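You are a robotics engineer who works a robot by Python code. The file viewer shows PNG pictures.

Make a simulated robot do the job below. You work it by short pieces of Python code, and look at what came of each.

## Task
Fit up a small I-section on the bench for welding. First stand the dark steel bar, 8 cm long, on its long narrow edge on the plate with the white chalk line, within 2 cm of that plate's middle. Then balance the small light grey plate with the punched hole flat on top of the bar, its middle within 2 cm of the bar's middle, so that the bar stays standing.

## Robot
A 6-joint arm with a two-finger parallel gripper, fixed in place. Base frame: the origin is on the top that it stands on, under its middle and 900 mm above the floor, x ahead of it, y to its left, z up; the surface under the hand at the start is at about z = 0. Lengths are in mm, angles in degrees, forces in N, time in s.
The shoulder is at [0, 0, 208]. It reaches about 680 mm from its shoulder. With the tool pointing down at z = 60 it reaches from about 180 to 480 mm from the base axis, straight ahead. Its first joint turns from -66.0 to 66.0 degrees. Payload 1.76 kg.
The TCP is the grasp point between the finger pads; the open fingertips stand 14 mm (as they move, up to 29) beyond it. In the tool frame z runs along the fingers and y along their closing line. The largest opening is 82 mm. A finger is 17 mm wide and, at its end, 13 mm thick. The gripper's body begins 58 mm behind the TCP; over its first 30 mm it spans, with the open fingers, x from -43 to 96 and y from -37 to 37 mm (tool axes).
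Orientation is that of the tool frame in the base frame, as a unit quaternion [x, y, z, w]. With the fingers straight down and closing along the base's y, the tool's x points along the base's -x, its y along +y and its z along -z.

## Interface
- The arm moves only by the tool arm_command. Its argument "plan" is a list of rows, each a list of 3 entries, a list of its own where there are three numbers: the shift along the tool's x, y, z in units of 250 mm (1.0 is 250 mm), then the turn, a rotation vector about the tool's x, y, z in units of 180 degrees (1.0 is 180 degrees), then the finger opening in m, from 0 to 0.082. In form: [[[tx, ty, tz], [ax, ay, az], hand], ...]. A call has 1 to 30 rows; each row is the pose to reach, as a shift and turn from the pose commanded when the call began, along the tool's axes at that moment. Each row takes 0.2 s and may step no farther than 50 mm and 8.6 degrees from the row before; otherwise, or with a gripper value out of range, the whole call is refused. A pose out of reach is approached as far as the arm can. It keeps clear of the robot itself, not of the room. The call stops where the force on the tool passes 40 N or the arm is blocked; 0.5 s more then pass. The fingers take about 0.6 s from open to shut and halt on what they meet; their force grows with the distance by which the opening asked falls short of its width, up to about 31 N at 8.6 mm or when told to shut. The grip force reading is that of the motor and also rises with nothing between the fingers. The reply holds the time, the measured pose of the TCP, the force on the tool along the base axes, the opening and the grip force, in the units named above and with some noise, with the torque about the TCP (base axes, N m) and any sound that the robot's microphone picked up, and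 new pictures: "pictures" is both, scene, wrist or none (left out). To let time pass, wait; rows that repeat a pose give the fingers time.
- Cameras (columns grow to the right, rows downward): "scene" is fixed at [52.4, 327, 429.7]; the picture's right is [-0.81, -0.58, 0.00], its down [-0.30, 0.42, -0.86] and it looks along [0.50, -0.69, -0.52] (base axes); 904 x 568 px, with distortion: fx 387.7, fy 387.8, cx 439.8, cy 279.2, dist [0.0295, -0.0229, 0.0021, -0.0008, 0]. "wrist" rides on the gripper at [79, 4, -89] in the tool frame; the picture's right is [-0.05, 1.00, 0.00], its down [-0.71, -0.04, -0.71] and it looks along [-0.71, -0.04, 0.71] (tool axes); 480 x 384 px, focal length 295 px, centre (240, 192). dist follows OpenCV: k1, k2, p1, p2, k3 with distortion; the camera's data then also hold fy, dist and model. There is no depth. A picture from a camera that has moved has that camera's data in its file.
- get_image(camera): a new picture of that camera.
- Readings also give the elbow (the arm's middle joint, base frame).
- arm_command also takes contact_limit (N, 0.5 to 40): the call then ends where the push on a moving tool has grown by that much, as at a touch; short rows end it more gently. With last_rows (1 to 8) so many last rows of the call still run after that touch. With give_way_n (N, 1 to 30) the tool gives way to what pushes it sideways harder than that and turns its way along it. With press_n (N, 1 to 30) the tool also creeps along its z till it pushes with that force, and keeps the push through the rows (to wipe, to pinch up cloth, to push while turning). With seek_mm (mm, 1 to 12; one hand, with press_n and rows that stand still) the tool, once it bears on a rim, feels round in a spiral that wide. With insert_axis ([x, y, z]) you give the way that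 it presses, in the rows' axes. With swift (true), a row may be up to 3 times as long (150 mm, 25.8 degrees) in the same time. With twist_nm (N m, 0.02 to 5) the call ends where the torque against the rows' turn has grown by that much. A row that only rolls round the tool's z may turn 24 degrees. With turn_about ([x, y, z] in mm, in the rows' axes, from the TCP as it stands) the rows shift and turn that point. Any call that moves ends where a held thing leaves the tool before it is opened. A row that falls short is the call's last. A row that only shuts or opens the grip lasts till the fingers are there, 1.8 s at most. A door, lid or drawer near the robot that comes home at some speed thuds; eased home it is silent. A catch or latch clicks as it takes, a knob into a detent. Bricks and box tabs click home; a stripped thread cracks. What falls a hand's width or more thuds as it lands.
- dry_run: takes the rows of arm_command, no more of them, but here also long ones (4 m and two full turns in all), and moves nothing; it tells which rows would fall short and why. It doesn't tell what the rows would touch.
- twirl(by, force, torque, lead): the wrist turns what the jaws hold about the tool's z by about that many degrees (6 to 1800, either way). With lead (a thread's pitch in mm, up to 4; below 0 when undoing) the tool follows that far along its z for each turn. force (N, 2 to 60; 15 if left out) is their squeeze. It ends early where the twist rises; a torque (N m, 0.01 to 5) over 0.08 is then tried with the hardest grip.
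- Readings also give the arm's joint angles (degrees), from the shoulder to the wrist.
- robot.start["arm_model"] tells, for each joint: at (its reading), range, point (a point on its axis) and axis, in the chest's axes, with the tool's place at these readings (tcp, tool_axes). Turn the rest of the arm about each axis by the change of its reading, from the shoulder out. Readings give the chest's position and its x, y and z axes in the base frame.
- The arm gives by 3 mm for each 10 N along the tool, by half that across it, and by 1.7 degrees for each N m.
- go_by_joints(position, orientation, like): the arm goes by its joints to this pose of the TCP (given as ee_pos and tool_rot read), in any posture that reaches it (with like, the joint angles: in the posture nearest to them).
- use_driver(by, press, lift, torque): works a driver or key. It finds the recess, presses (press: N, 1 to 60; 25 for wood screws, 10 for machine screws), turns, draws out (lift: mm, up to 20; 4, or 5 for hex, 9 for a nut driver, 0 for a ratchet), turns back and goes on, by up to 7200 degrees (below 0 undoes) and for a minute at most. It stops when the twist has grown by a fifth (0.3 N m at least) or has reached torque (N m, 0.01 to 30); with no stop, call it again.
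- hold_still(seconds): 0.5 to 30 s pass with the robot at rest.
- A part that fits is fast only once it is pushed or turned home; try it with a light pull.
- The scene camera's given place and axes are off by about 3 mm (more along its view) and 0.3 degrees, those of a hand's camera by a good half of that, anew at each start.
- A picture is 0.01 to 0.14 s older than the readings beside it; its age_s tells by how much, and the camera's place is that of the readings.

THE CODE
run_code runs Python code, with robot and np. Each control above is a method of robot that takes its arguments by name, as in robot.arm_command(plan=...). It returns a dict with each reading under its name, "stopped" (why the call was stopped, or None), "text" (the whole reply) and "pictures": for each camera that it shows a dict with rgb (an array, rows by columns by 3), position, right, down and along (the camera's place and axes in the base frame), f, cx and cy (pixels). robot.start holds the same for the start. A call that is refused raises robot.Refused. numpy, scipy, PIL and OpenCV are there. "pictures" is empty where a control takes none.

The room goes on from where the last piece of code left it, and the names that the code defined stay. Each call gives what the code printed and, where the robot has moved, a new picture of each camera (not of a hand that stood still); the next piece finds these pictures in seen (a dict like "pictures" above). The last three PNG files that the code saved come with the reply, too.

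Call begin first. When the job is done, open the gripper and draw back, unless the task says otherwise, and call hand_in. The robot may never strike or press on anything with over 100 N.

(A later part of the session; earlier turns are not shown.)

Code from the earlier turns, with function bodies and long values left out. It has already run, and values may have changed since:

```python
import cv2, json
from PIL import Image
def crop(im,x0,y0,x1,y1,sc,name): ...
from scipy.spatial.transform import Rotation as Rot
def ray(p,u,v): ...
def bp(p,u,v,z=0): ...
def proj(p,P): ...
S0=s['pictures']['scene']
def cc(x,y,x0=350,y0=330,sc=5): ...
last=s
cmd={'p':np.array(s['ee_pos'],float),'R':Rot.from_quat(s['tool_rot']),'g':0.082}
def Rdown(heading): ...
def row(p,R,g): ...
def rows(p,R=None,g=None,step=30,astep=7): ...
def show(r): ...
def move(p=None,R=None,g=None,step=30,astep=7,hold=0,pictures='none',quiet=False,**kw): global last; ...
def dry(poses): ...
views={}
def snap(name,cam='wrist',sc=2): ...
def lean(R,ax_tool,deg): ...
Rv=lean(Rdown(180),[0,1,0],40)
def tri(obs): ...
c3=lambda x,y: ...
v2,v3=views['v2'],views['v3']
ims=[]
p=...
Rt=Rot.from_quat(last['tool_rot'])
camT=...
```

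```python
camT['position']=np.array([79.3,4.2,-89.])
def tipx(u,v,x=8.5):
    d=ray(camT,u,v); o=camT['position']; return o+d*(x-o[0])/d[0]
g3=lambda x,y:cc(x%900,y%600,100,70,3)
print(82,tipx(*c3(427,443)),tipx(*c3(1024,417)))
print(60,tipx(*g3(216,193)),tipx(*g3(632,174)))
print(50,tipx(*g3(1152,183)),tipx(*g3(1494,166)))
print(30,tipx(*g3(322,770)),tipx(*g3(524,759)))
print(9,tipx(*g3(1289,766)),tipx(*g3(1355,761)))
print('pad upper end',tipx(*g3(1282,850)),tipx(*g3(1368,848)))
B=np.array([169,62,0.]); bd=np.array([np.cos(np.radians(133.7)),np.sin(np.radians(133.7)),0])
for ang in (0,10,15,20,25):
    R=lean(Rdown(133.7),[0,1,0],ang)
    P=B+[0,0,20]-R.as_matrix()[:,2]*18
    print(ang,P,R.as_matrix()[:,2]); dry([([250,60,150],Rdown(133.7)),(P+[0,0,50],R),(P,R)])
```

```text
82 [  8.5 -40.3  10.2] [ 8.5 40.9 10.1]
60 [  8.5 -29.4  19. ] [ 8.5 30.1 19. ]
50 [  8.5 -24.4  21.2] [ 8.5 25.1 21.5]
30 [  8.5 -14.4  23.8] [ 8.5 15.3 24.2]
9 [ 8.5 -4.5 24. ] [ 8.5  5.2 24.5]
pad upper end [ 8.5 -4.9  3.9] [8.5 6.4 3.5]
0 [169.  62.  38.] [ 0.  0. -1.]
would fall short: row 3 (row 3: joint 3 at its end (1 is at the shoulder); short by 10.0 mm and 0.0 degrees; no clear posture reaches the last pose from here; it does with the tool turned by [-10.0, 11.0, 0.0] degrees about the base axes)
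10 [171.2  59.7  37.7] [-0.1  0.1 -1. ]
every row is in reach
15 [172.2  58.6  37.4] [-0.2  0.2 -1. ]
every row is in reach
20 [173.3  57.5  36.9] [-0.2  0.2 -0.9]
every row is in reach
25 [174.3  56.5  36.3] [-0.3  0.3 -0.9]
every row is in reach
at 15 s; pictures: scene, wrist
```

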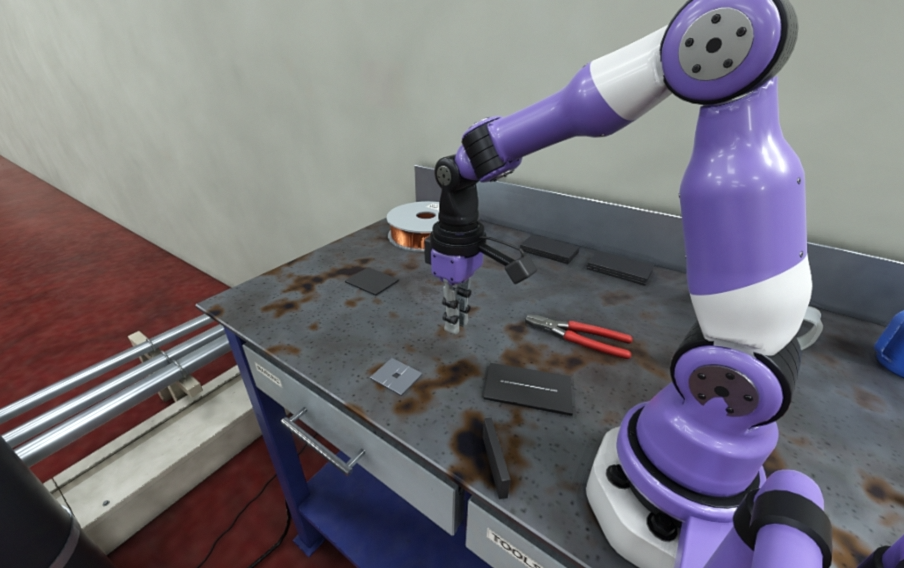

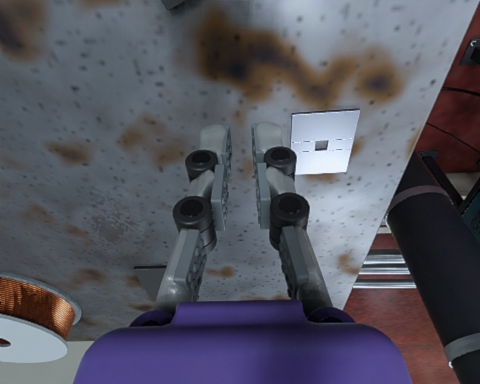

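```python
LEAN=14
Rb=lean(Rdown(133.7),[0,1,0],LEAN); zb=Rb.as_matrix()[:,2]
Pb=B+[0,0,21]-zb*17
Rp=lean(Rdown(201.9),[0,1,0],LEAN); C=np.array([187,-72.2,0]); Pp=C+[0,0,25]-Rp.as_matrix()[:,2]*17
dry([([230,40,130],Rb),(Pb+[0,0,45],Rb),(Pb,Rb),(Pb+[0,0,60],Rb),(Pp+[0,0,60],Rp),(Pp-[0,0,5],Rp)])
move([230,40,130],Rb,g=0.034)
move(Pb+[0,0,45],Rb,hold=3)
snap('v4',sc=3)
def tool_from_cam(p):
    Mc=np.stack([p['right'],p['down'],p['along']],1); Mt=np.stack([camT['right'],camT['down'],camT['along']],1)
    R=Mc@Mt.T; return p['position']-R@camT['position'],R
print(cmd['p'],tool_from_cam(views['v4'])[0])
```

```text
every row is in reach
t 16.7 pos [230.6, 40.6, 131.1] head 133.8 z [-0.167, 0.17, -0.971] F [-0.1, 0.4, 0.0] grip 33.6 0.0 J [2.6, 4.9, 0.0, 118.8, -22.5, 64.8, 63.2]  
t 17.9 pos [172.1, 56.2, 81.9] head 134.0 z [-0.168, 0.173, -0.971] F [-0.5, -0.7, -0.2] grip 33.6 0.0 J [-2.4, -0.6, 0.0, 138.8, -16.3, 50.0, 60.1]  
[171.8  59.   82.5] [172.1  56.8  82.6]
at 18 s; pictures: scene, wrist, v4.png
```

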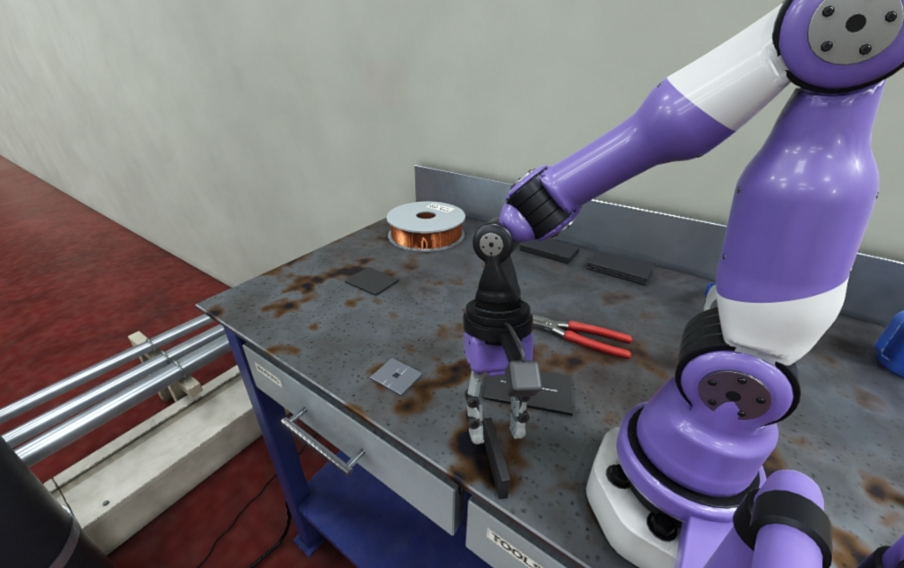

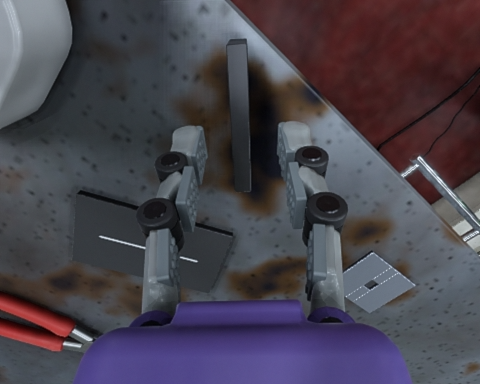

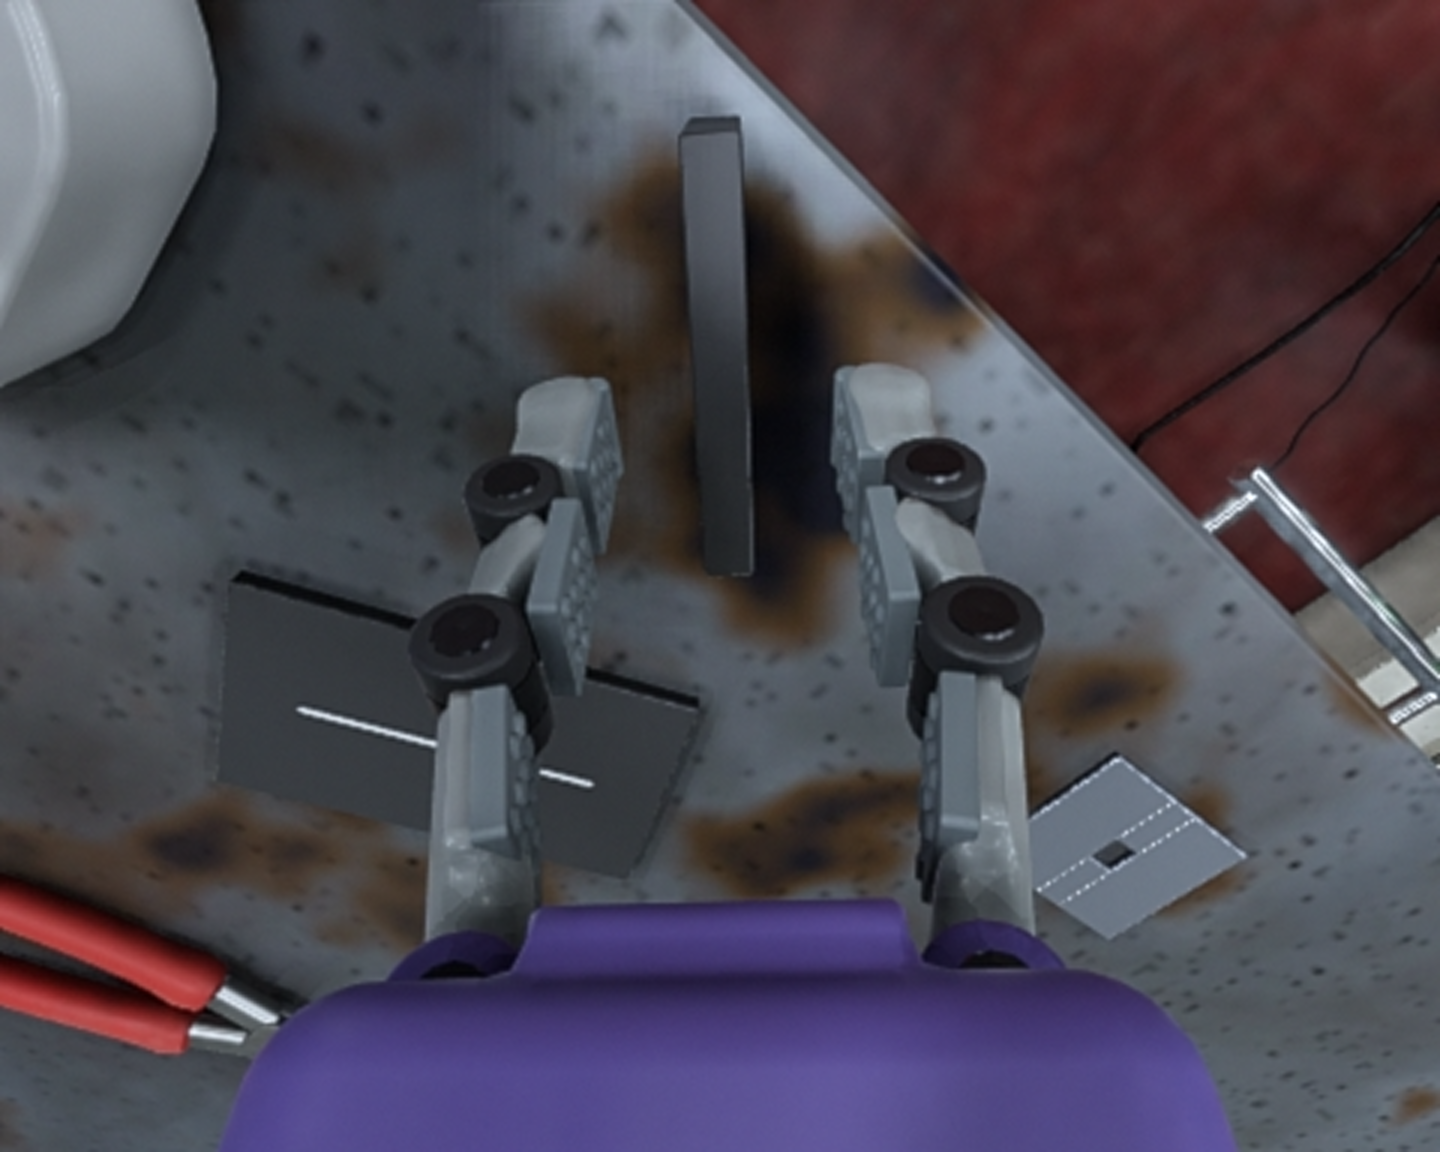

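```python
v4=views['v4']
P=np.array([bp(v4,*c3(*q),33) for q in [(680,136),(741,132),(753,574),(707,574)]]); print(P,P.mean(0), np.degrees(np.arctan2(*((P[0]+P[1]-P[2]-P[3])[1::-1]))))
tp,tR=tool_from_cam(v4); print((P-tp)@tR, ((P-tp)@tR).mean(0))
print([bp(v4,*c3(*q),4) for q in [(298,709),(592,785)]])
move(Pb+[0,0,20],step=10,hold=1)
move(Pb,step=5,contact_limit=5,hold=2)
p=snap('v5',sc=3); print(cmd['p'],tool_from_cam(p)[0])
```

```text
[[138.3  84.6  33. ]
 [145.1  91.4  33. ]
 [200.7  32.8  33. ]
 [193.7  26.5  33. ]] [169.5  58.8  33. ] 133.5553020359979
[[ 30.3  -5.1  58.6]
 [ 30.3   4.5  58.6]
 [-48.1   3.7  39.1]
 [-47.6  -5.7  39.2]] [-8.8 -0.7 48.9]
[array([149.6, -91.8,   4. ]), array([225.3, -61.4,   4. ])]
t 18.8 pos [173.3, 57.6, 58.8] head 134.1 z [-0.172, 0.174, -0.97] F [-0.2, 0.1, 0.0] grip 33.6 0.0 J [-3.2, 5.1, 0.0, 139.9, -14.6, 43.4, 58.5]  
t 20.2 pos [174.1, 58.6, 38.5] head 133.6 z [-0.167, 0.175, -0.97] F [0.4, -0.5, 0.3] grip 33.6 0.1 J [-3.5, 9.9, 0.0, 140.6, -13.5, 37.9, 57.5]  
[171.8  59.   37.5] [174.1  58.9  38.6]
at 20 s; pictures: scene, wrist, v5.png
```

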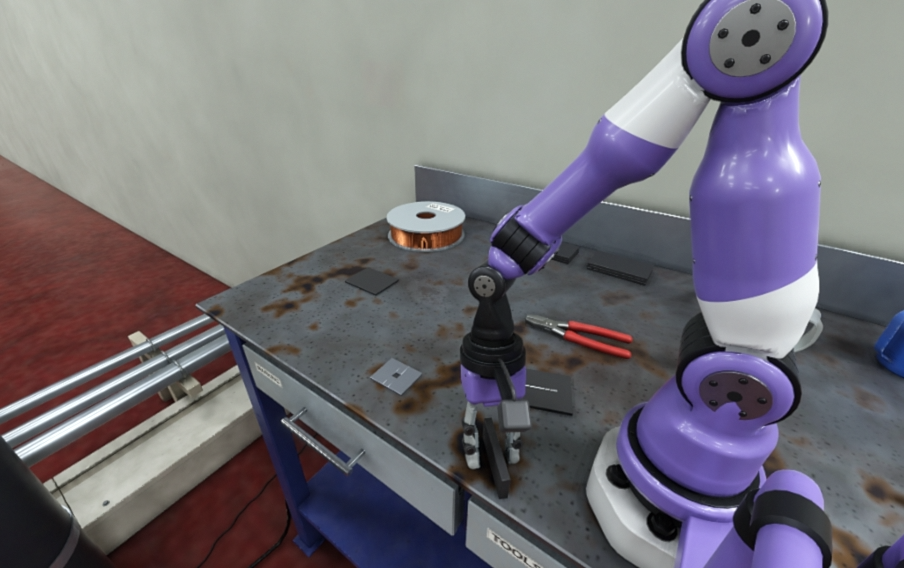

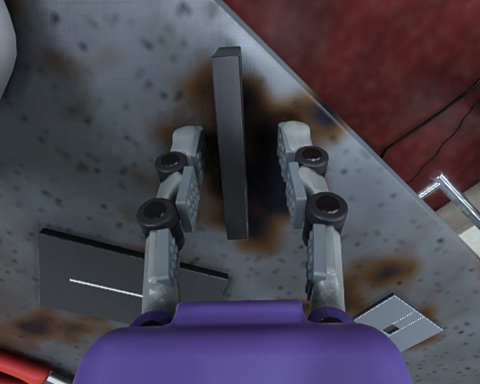

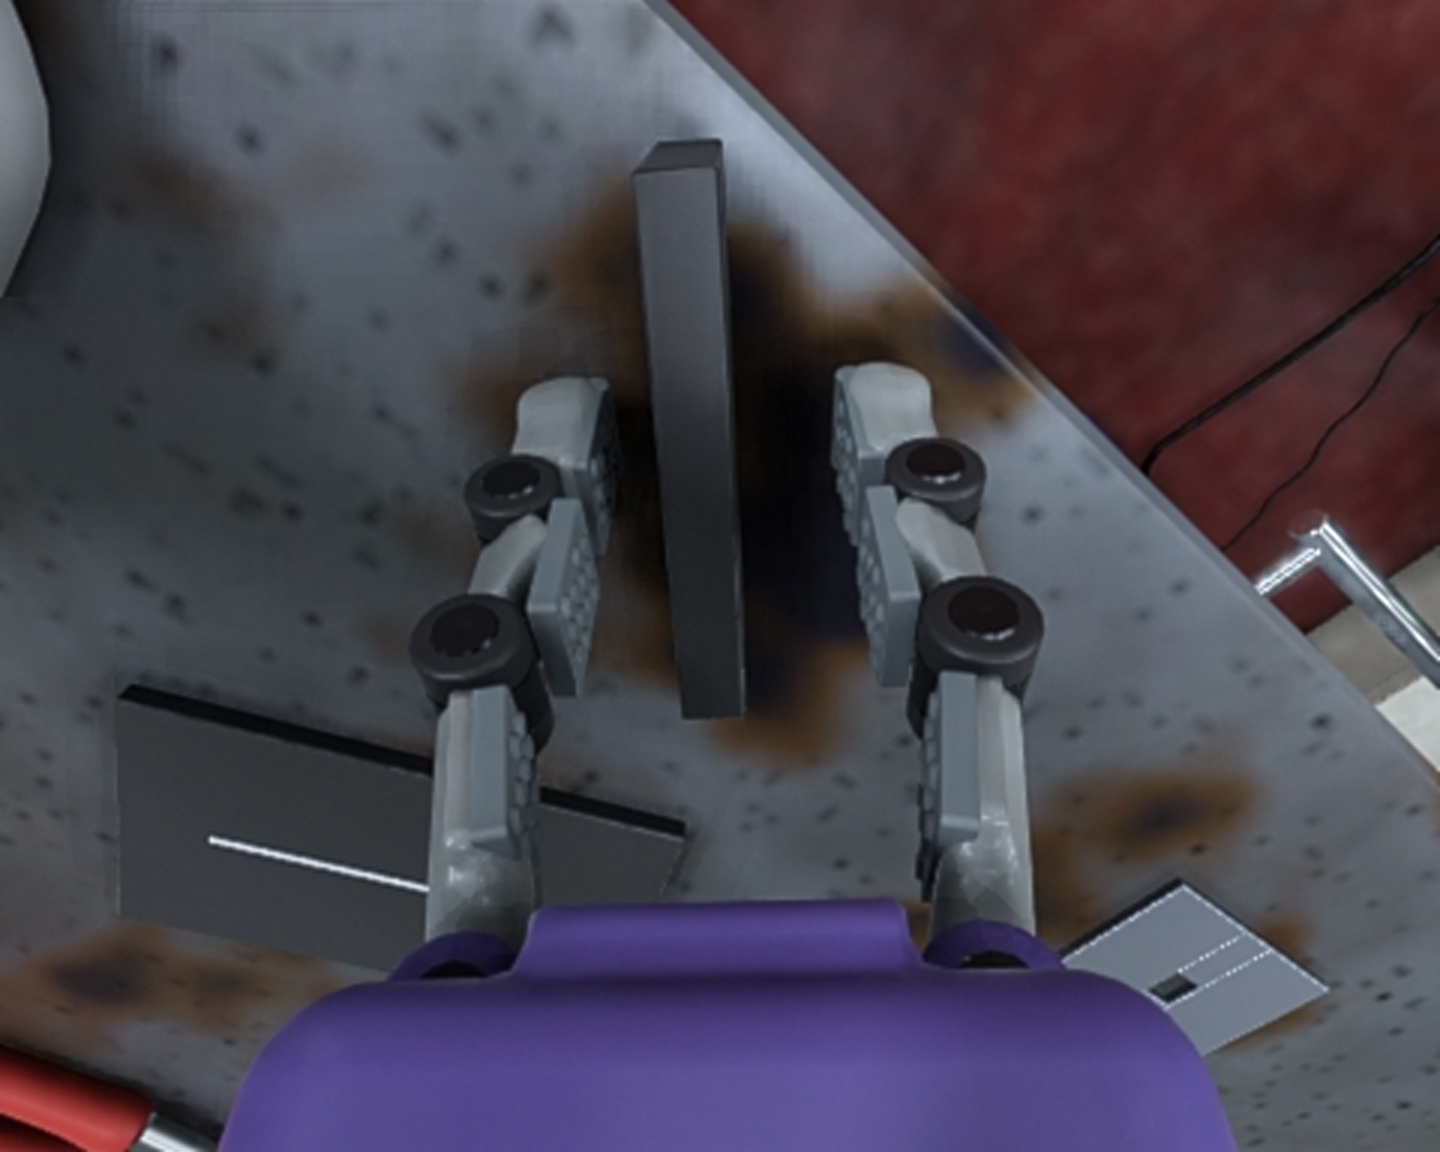

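```python
v5=views['v5']
P=np.array([bp(v5,*c3(*q),33) for q in [(634,173),(716,167),(745,715),(683,718)]]); print(P,P.mean(0))
tp,tR=tool_from_cam(v5); T=(P-tp)@tR; print(T,T.mean(0))
dy=T.mean(0)[1]-0.3
move(cmd['p']+cmd['R'].apply([0,dy,0]),g=0.022,step=1.5,hold=4)
p=snap('v6',sc=3); print(cmd['p'],tool_from_cam(p)[0])
```

```text
[[138.3  84.7  33. ]
 [145.1  91.4  33. ]
 [201.   32.9  33. ]
 [193.9  25.9  33. ]] [169.6  58.7  33. ]
[[ 40.7  -8.   15.9]
 [ 40.9   1.4  15.9]
 [-37.6   1.6  -3.5]
 [-37.8  -8.4  -3.6]] [ 1.5 -3.4  6.2]
t 21.7 pos [170.3, 56.3, 38.1] head 133.6 z [-0.167, 0.175, -0.97] F [0.0, -0.1, -0.1] grip 21.9 0.1 J [-3.0, 9.1, 0.0, 141.8, -13.4, 37.6, 56.9]  
[169.2  56.5  37.5] [170.   57.5  38.6]
at 22 s; pictures: scene, wrist, v6.png
```

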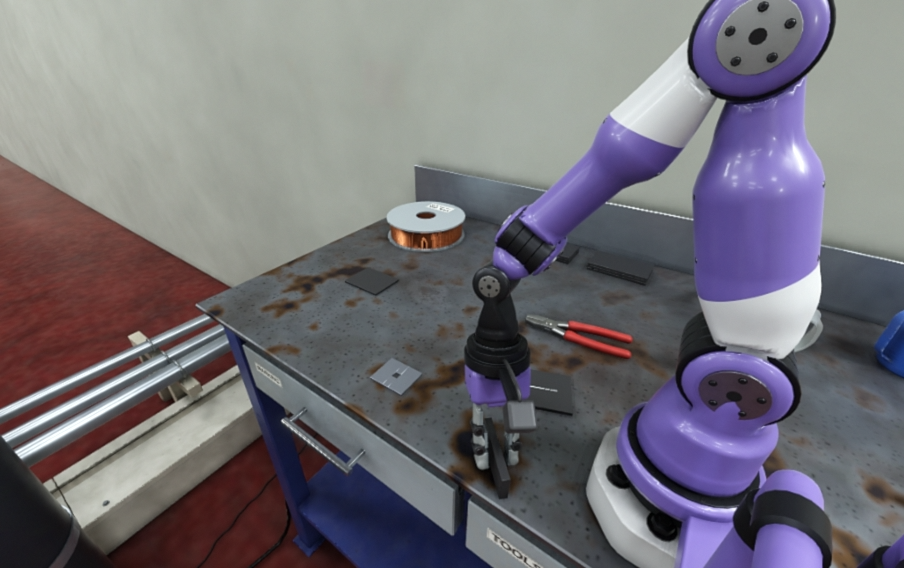

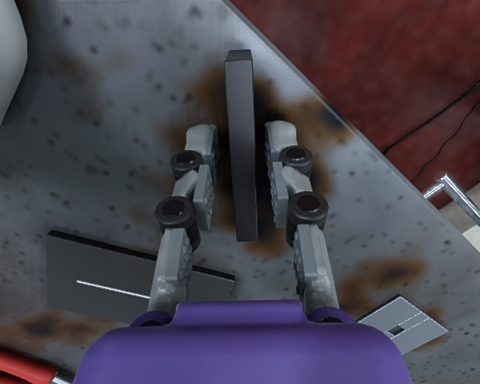

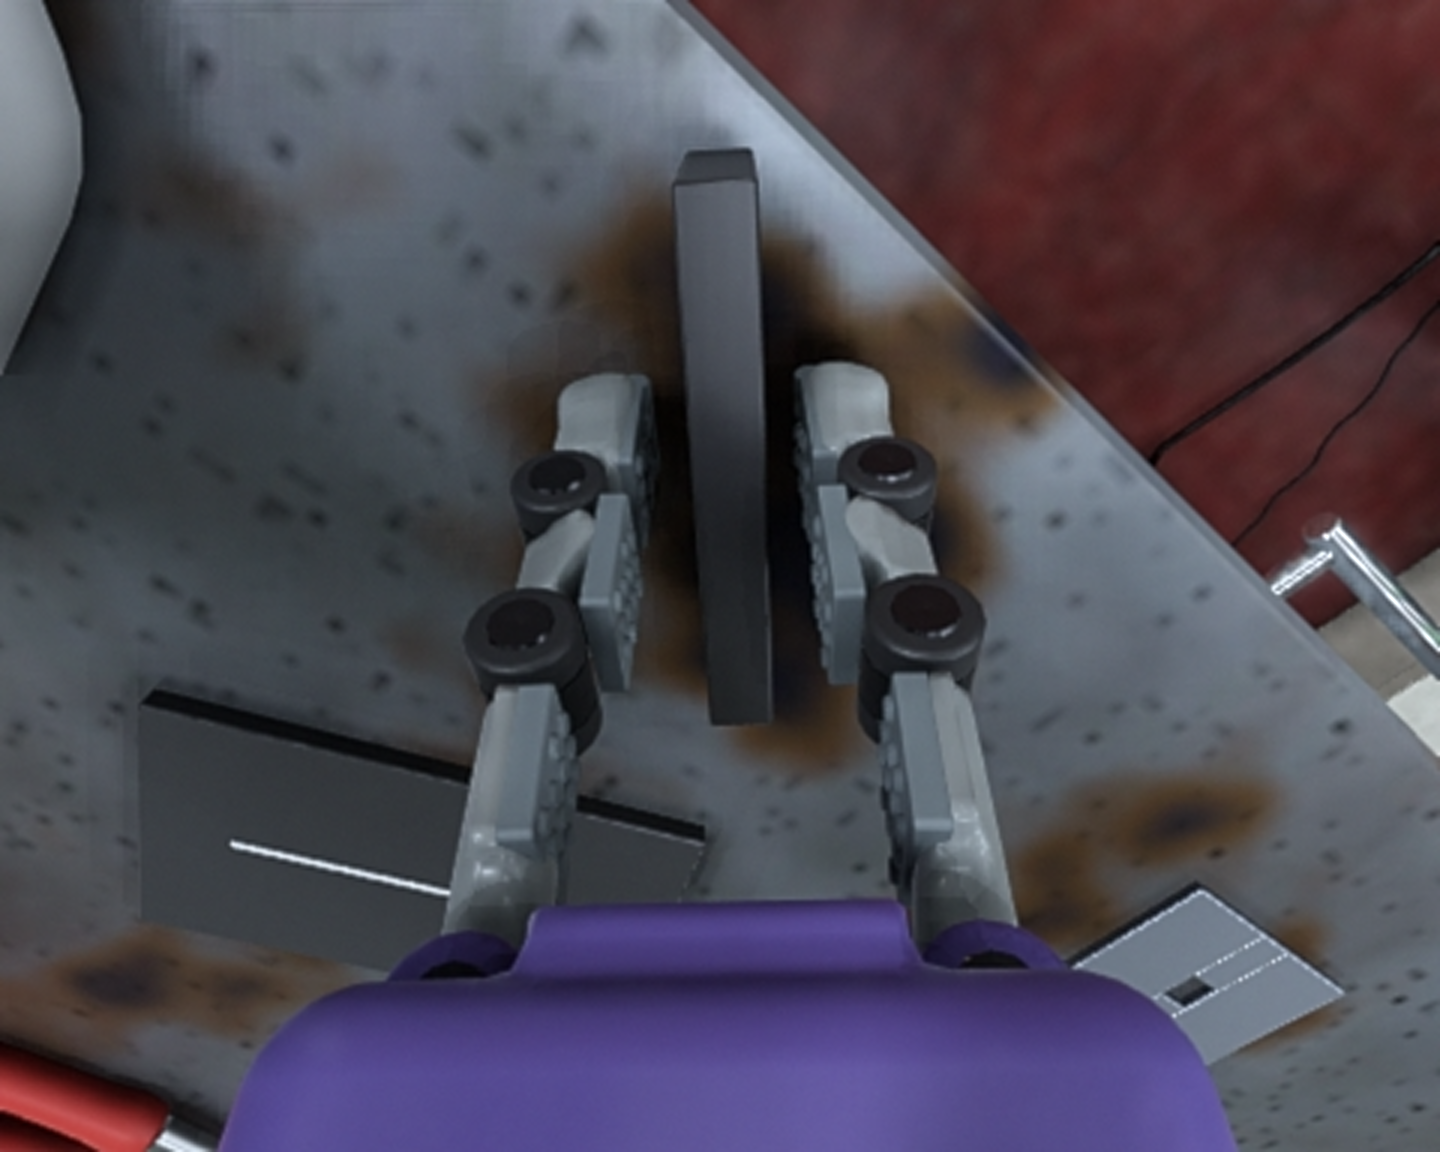

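```python
move(g=0.013,hold=2)
move(g=0.0,hold=4)
p=snap('v7',sc=0); tp7=tool_from_cam(p); print(tp7[0])
r=robot.hold_still(seconds=1); print(r['force'],r['torque'])
move(cmd['p']+[0,0,10],step=3)
move(cmd['p']+[0,0,30],step=10,hold=2)
r=robot.hold_still(seconds=1); print(r['force'],r['torque'],r['grip_width'])
p=snap('v8',sc=3)
```

```text
t 22.9 pos [170.3, 56.4, 38.1] head 133.6 z [-0.167, 0.175, -0.97] F [0.8, 0.9, 0.3] grip 12.6 0.0 J [-3.0, 9.1, 0.0, 141.8, -13.4, 37.6, 56.9]  
t 24.5 pos [170.3, 56.3, 38.1] head 133.6 z [-0.167, 0.175, -0.97] F [0.2, -0.1, 0.1] grip 9.8 31.2 J [-3.0, 9.1, 0.0, 141.7, -13.4, 37.6, 56.9]  
[170.1  57.4  38.6]
[0.5, -1.0, -0.5] [0.01, 0.04, -0.01]
t 26.7 pos [171.1, 54.8, 48.2] head 133.6 z [-0.167, 0.175, -0.97] F [-0.9, 0.2, -1.7] grip 9.8 31.5 J [-2.6, 6.4, 0.0, 141.6, -13.9, 40.4, 57.3]  
t 27.8 pos [171.8, 54.8, 76.2] head 133.6 z [-0.167, 0.175, -0.97] F [0.1, 0.4, -2.7] grip 9.8 31.0 J [-2.3, 0.0, 0.0, 139.8, -15.9, 48.5, 60.0]  
[0.5, 0.8, -1.7] [0.0, 0.0, -0.02] 9.8
at 29 s; pictures: scene, wrist, v8.png
```

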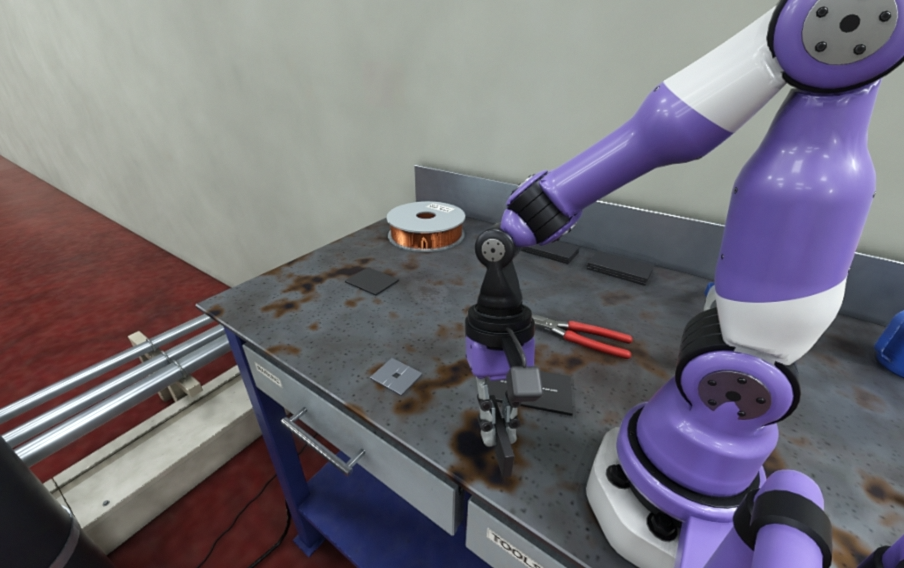

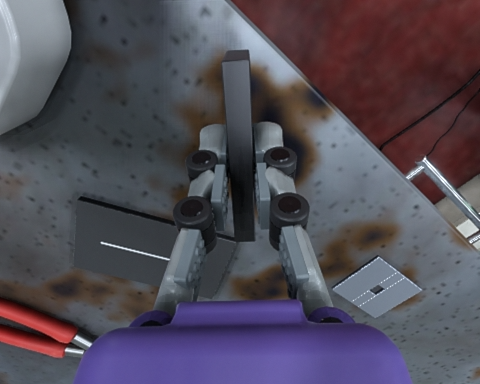

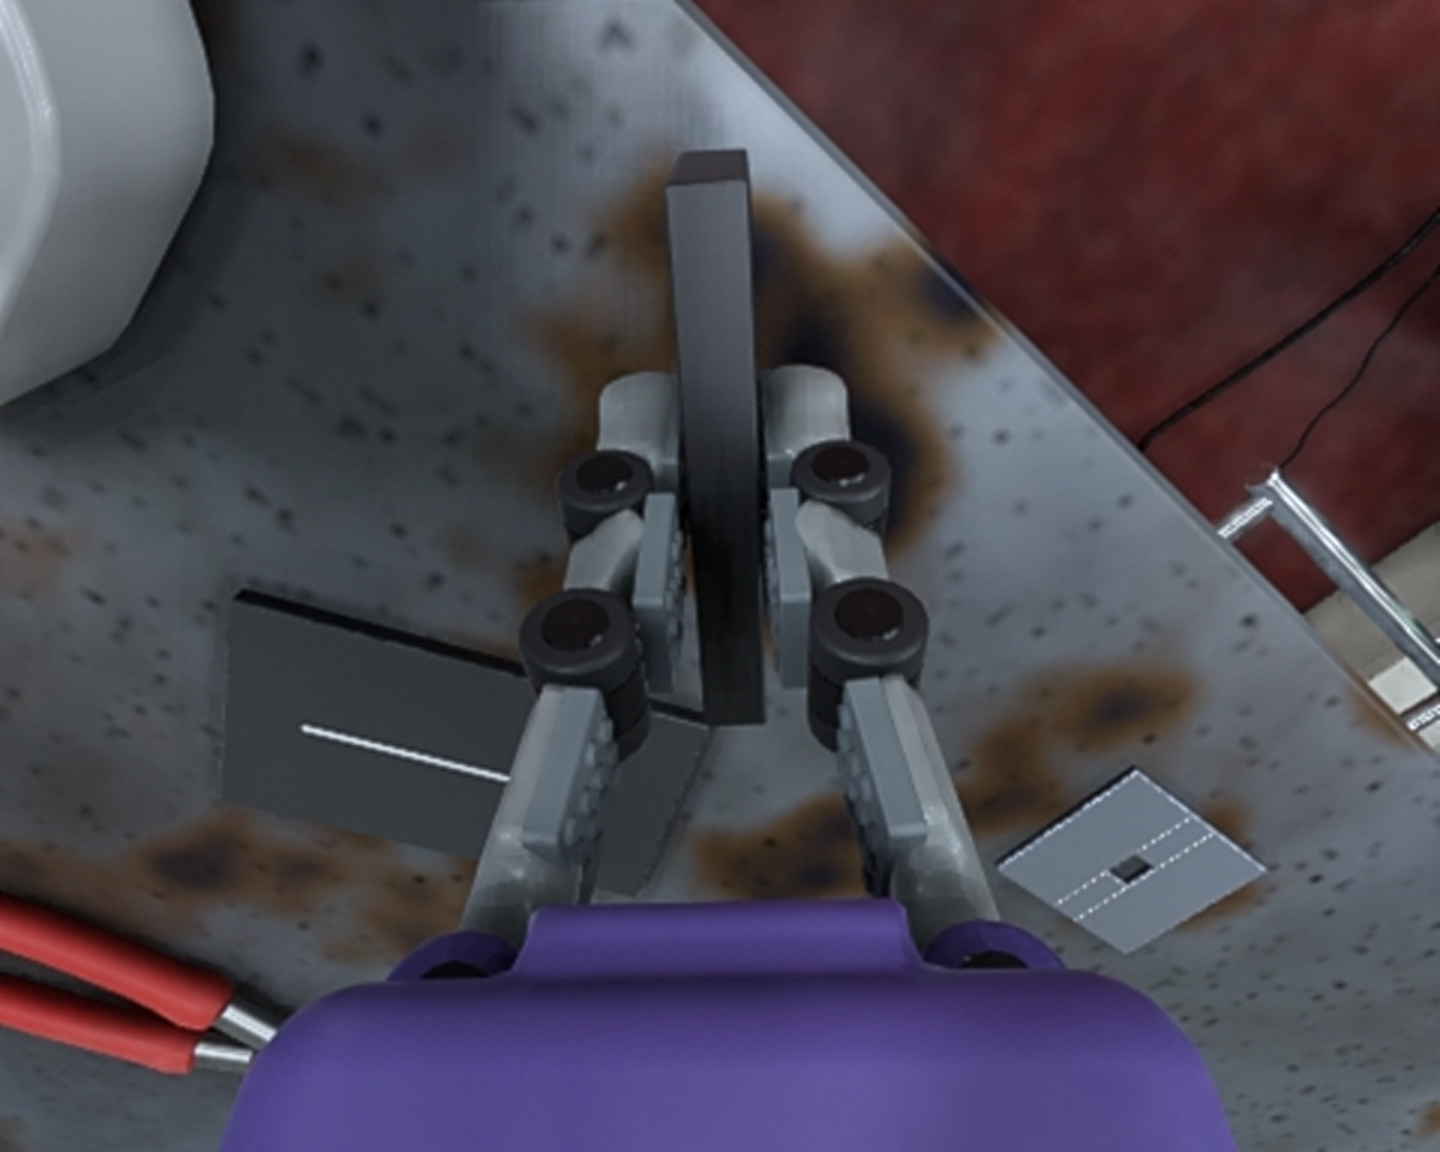

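```python
Rm=lean(Rdown(168),[0,1,0],LEAN)
move([205,0,90],Rm,step=20,astep=6)
hx=np.array([np.cos(np.radians(201.9)),np.sin(np.radians(201.9)),0])
Pp=np.array([187,-73,0])-hx*2
move(Pp+[0,0,70],Rp,step=20,astep=6,hold=3)
p=snap('v9',sc=3); print(cmd['p'],tool_from_cam(p)[0])
```

```text
t 30.5 pos [206.8, -0.1, 90.1] head 168.1 z [-0.232, 0.05, -0.971] F [-1.0, 0.2, -3.0] grip 9.8 30.7 J [3.2, 7.4, 0.0, 126.2, -4.3, 60.0, 12.1]  
t 32.5 pos [190.5, -73.6, 69.7] head -158.2 z [-0.223, -0.091, -0.971] F [0.2, -0.3, -2.3] grip 9.8 31.0 J [10.8, 8.9, 0.0, 130.7, 12.2, 51.5, -41.5]  
[188.9 -72.3  70. ] [189.1 -72.7  69.7]
at 33 s; pictures: scene, wrist, v9.png
```

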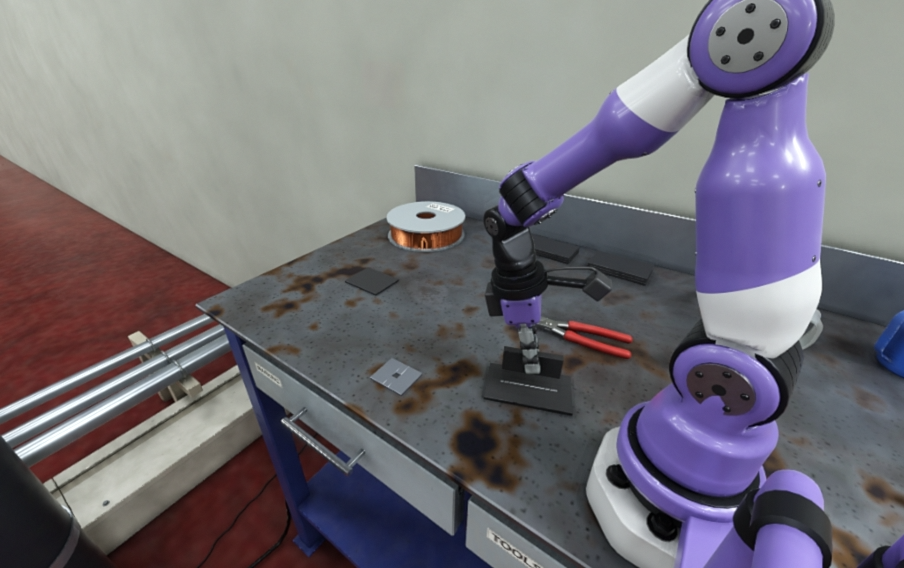

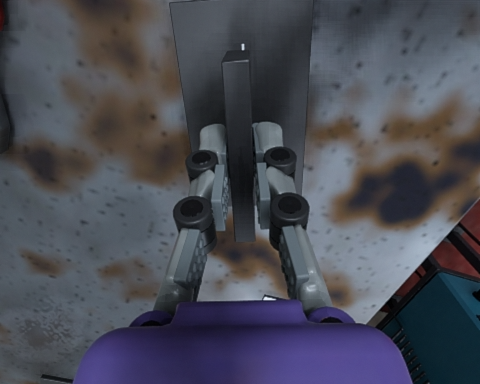

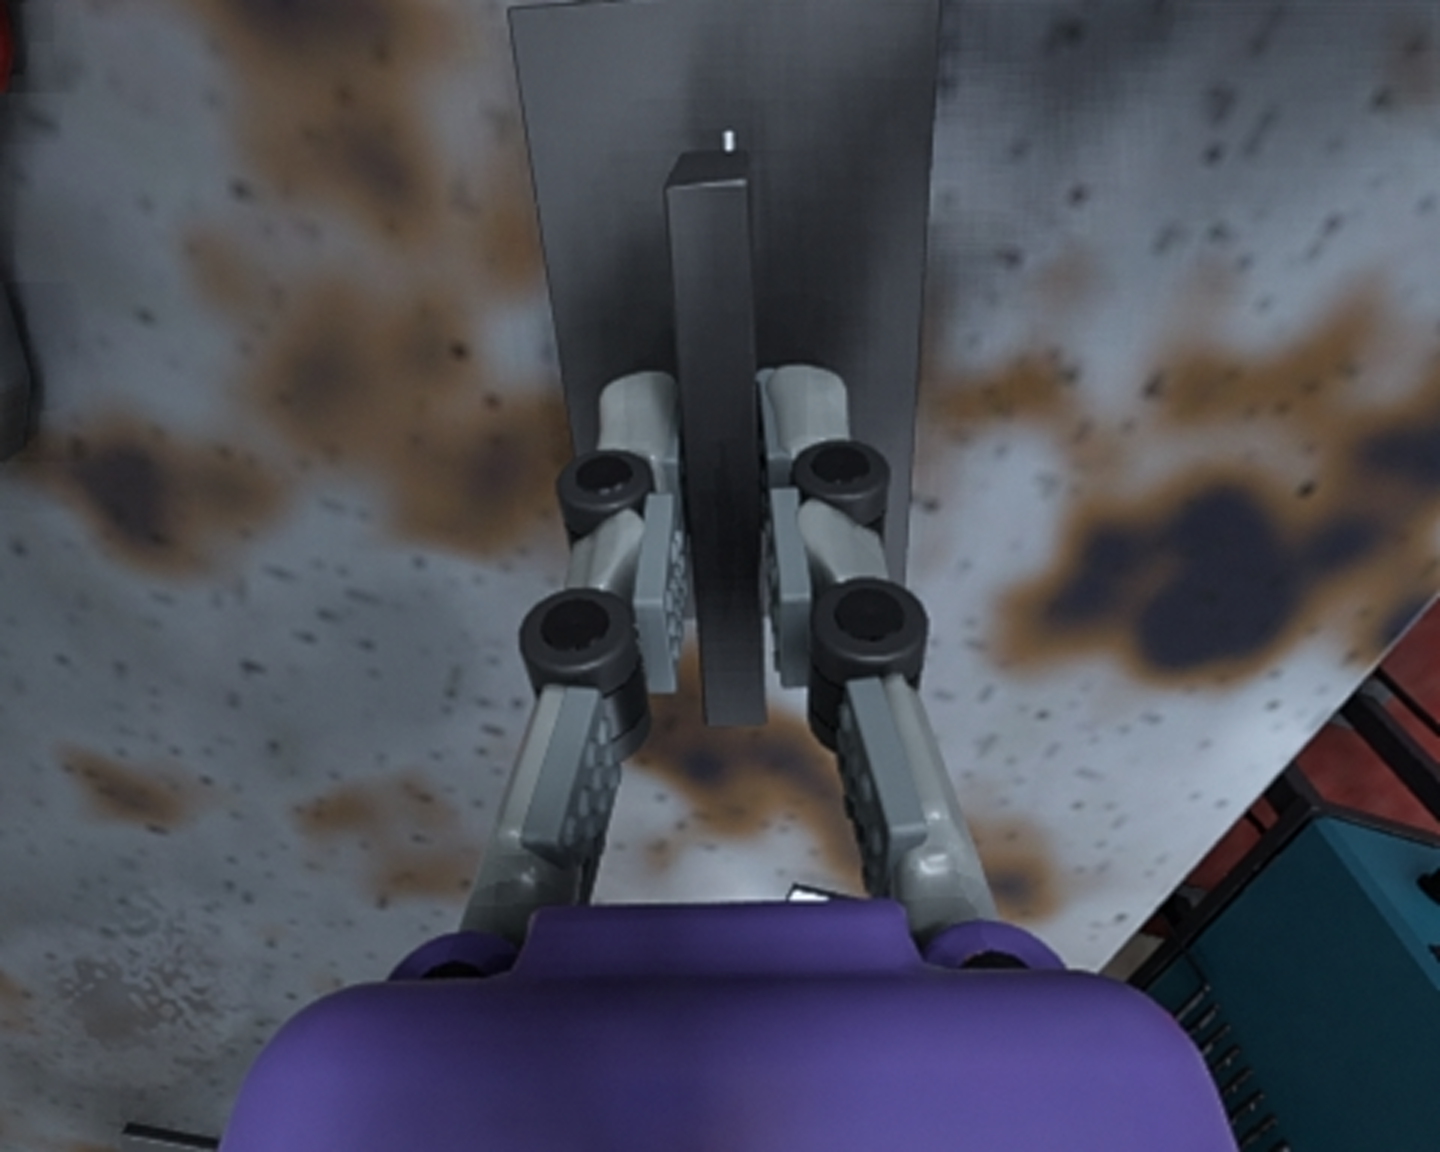

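```python
print(bp(views['v9'],*c3(728,131),4), bp(views['v9'],*c3(509,9),4))
move(Pp+[0,0,50],step=6,hold=2)
r=robot.hold_still(seconds=1); print(r['force'],r['torque'])
r=move(Pp+[0,0,38],step=0.6,contact_limit=3)
r=robot.hold_still(seconds=1); show(r); print(r['torque'])
p=snap('v10',sc=3); print(cmd['p'],tool_from_cam(p)[0])
```

```text
[148.7 -86.6   4. ] [ 143.4 -126.2    4. ]
t 33.8 pos [189.5, -71.4, 48.4] head -158.2 z [-0.223, -0.091, -0.971] F [0.3, -0.2, -2.0] grip 9.8 31.2 J [10.9, 12.8, 0.0, 132.0, 11.0, 46.4, -39.9]  
[-0.1, 0.2, -1.9] [0.03, 0.01, 0.03]
time: 37.3
ee_pos: [189.5, -72.8, 44.5]
tool_rot: [-0.188, 0.975, -0.024, -0.119]
force: [0.3, 0.3, -1.2]
torque: [-0.01, -0.04, 0.03]
grip_width: 9.8
grip_force: 30.6
joint angles: [10.9, 14.2, 0.0, 131.9, 10.8, 45.2, -39.7]
elbow: [76.6, -14.4, 424.5]
joints allow a turn about the tool's z of: [210.0, -130.0]
chest position: [0.7, -0.5, 208.1]
chest axes: [[1.0, 0.0, 0.0], [0.0, 1.0, 0.0], [0.0, 0.0, 1.0]]
stopped in row 10: the force on the tool changed by as much as was asked; the commanded pose now lies on the row's line, as far along as the tool got
t 37.3 pos [189.5, -72.8, 44.5] head -158.2 z [-0.223, -0.091, -0.971] F [0.3, 0.3, -1.2] grip 9.8 30.6 J [10.9, 14.2, 0.0, 131.9, 10.8, 45.2, -39.7] STOP stopped in row 10: the force on the tool changed by as much as was asked; the commanded pose now lies on the row's line, as far along as the tool got
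t 38.3 pos [189.5, -72.8, 44.5] head -158.2 z [-0.223, -0.091, -0.971] F [0.3, 0.5, -0.9] grip 9.8 30.8 J [10.9, 14.2, 0.0, 131.9, 10.8, 45.2, -39.7]  
[0.01, -0.01, -0.01]
[189.5 -72.8  44.5] [189.4 -72.   44.5]
at 38 s; pictures: scene, wrist, v10.png
```

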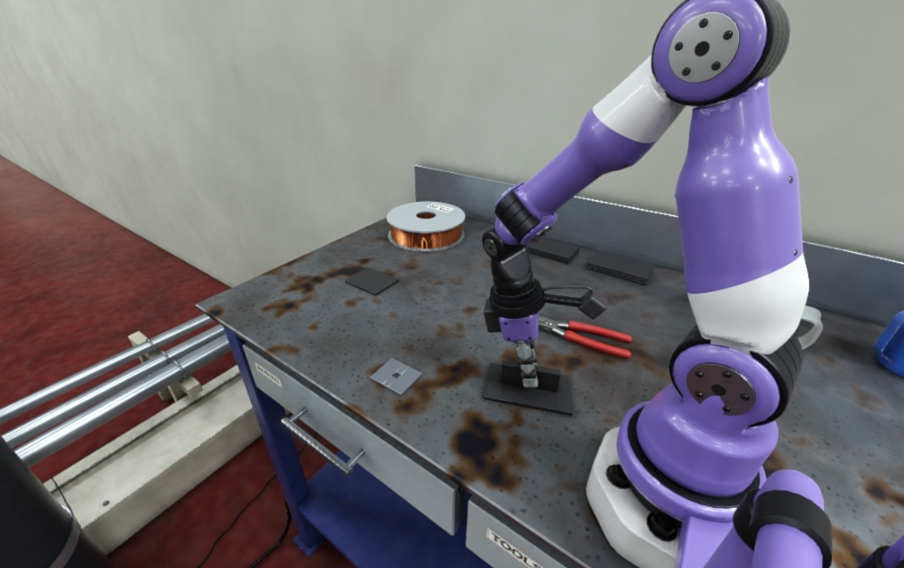

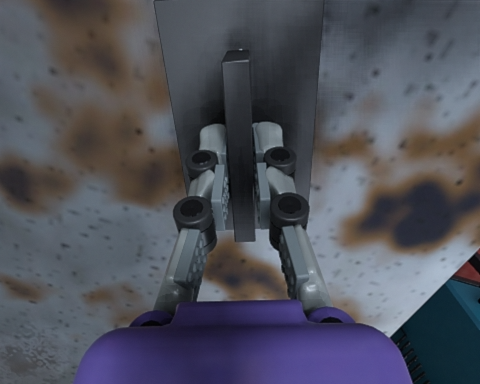

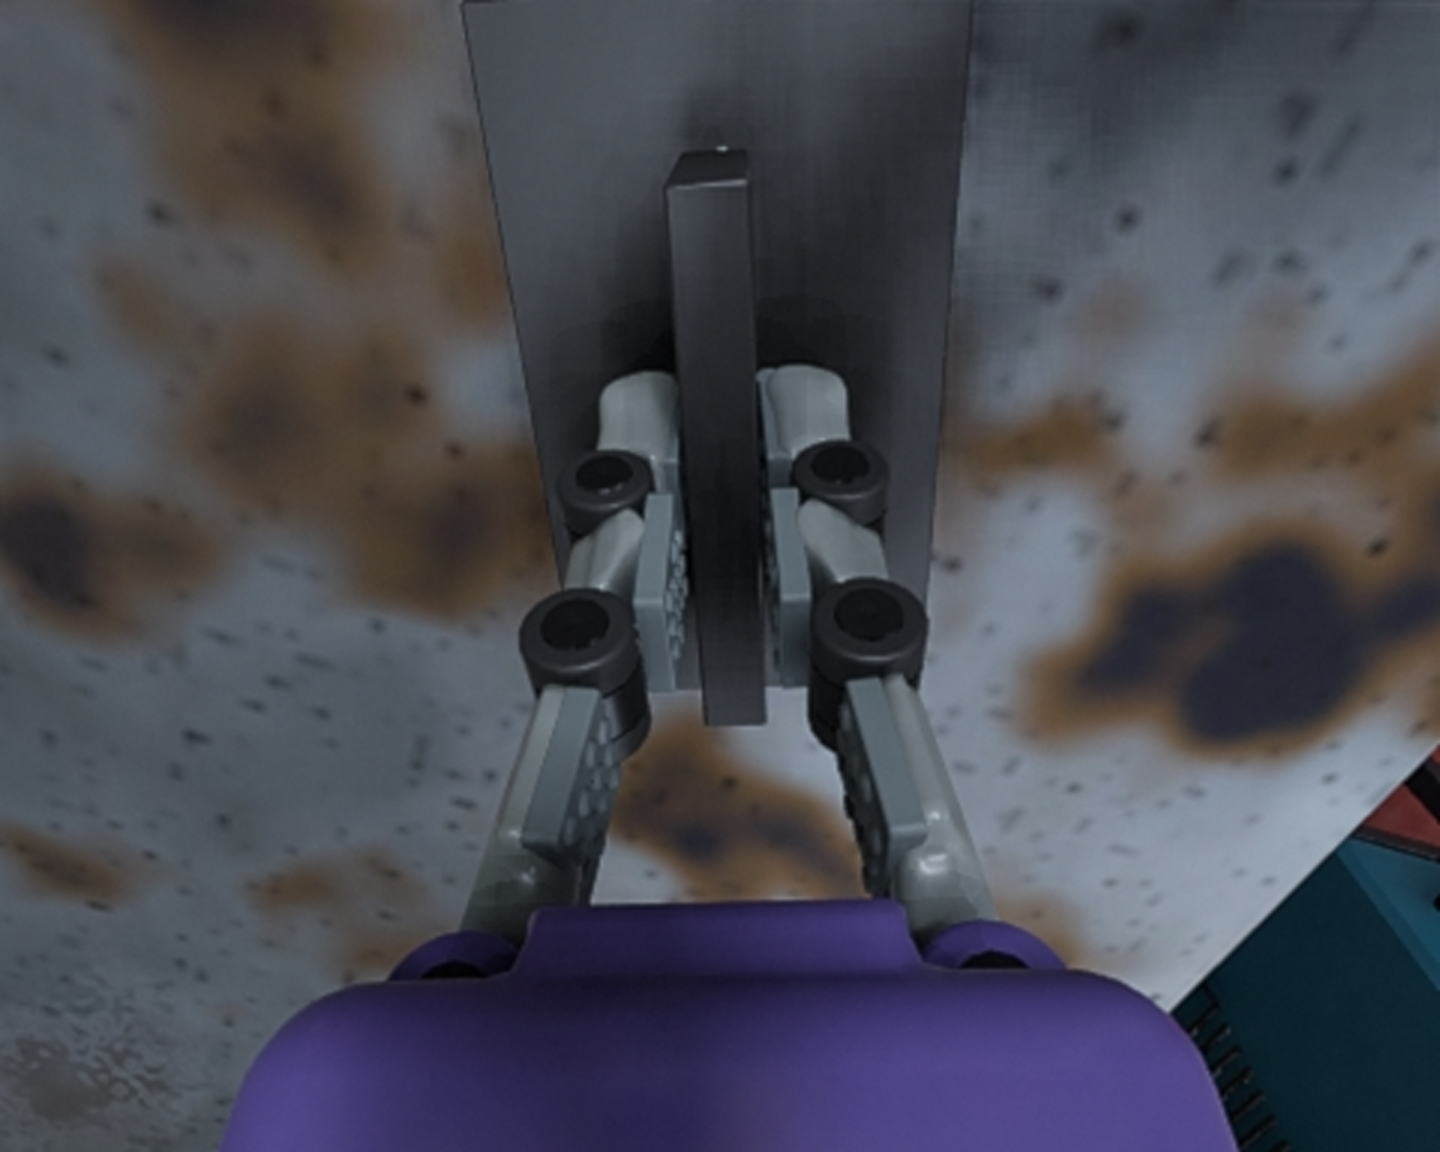

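```python
cmd['R']=Rp
move(cmd['p']+[0,0,-0.7],hold=2)
r=robot.hold_still(seconds=1); show(r); print(r['torque'])
```

```text
t 39.0 pos [191.5, -72.8, 42.6] head -158.2 z [-0.223, -0.091, -0.971] F [-0.2, 0.3, -0.5] grip 9.8 30.6 J [10.8, 14.3, 0.0, 131.7, 10.8, 45.3, -39.5]  
t 40.0 pos [191.5, -72.8, 42.6] head -158.2 z [-0.223, -0.091, -0.971] F [-0.7, -0.3, -0.3] grip 9.8 31.0 J [10.8, 14.3, 0.0, 131.7, 10.8, 45.3, -39.5]  
[-0.01, -0.01, 0.03]
at 40 s; pictures: scene, wrist
```

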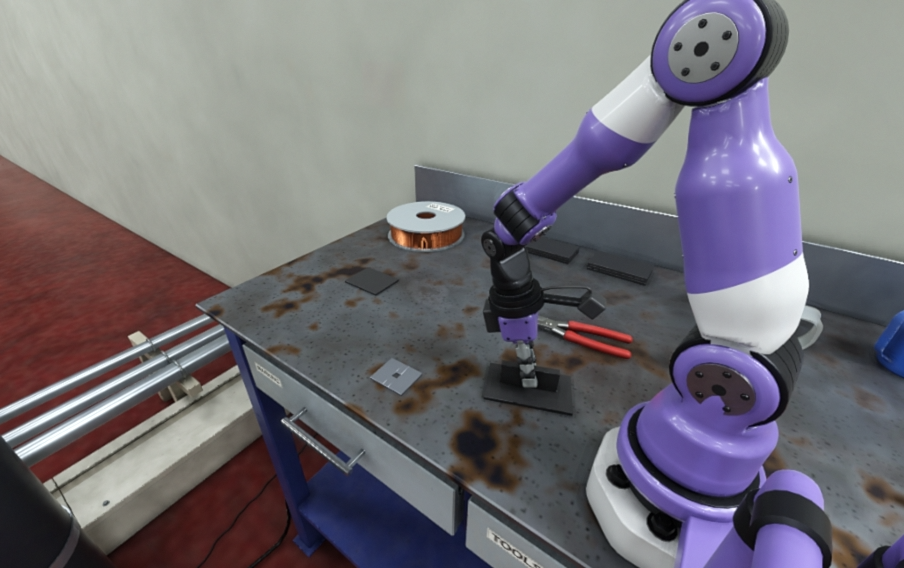

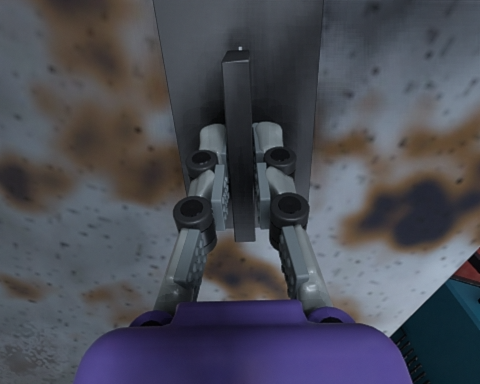

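```python
move(cmd['p']+[0,0,-0.4],hold=1)
move(g=0.008,hold=2)
move(g=0.012,hold=2)
move(g=0.020,hold=2)
move(g=0.040,hold=3)
p=snap('v11',sc=3); print(cmd['p'],tool_from_cam(p)[0])
```

```text
t 40.5 pos [191.5, -72.8, 42.6] head -158.2 z [-0.223, -0.091, -0.971] F [-0.6, 0.4, 3.6] grip 9.8 30.9 J [10.8, 14.3, 0.0, 131.7, 10.8, 45.3, -39.5]  
t 41.7 pos [191.4, -72.8, 42.6] head -158.2 z [-0.223, -0.091, -0.971] F [-0.6, -0.7, -0.9] grip 9.8 7.8 J [10.8, 14.3, 0.0, 131.7, 10.8, 45.3, -39.5]  
t 42.7 pos [191.4, -72.8, 42.7] head -158.2 z [-0.223, -0.091, -0.971] F [0.6, 0.2, -0.1] grip 12.4 0.6 J [10.8, 14.3, 0.0, 131.7, 10.8, 45.3, -39.5]  
t 43.7 pos [191.4, -72.8, 42.6] head -158.2 z [-0.223, -0.091, -0.971] F [-0.7, -0.4, 1.1] grip 20.3 0.0 J [10.8, 14.3, 0.0, 131.7, 10.8, 45.3, -39.5]  
t 45.1 pos [191.4, -72.8, 42.6] head -158.2 z [-0.223, -0.091, -0.971] F [-0.2, 0.8, -0.5] grip 40.7 0.0 J [10.8, 14.3, 0.0, 131.7, 10.8, 45.3, -39.5]  
[189.5 -72.8  43.4] [190.2 -72.3  46.5]
at 45 s; pictures: scene, wrist, v11.png
```

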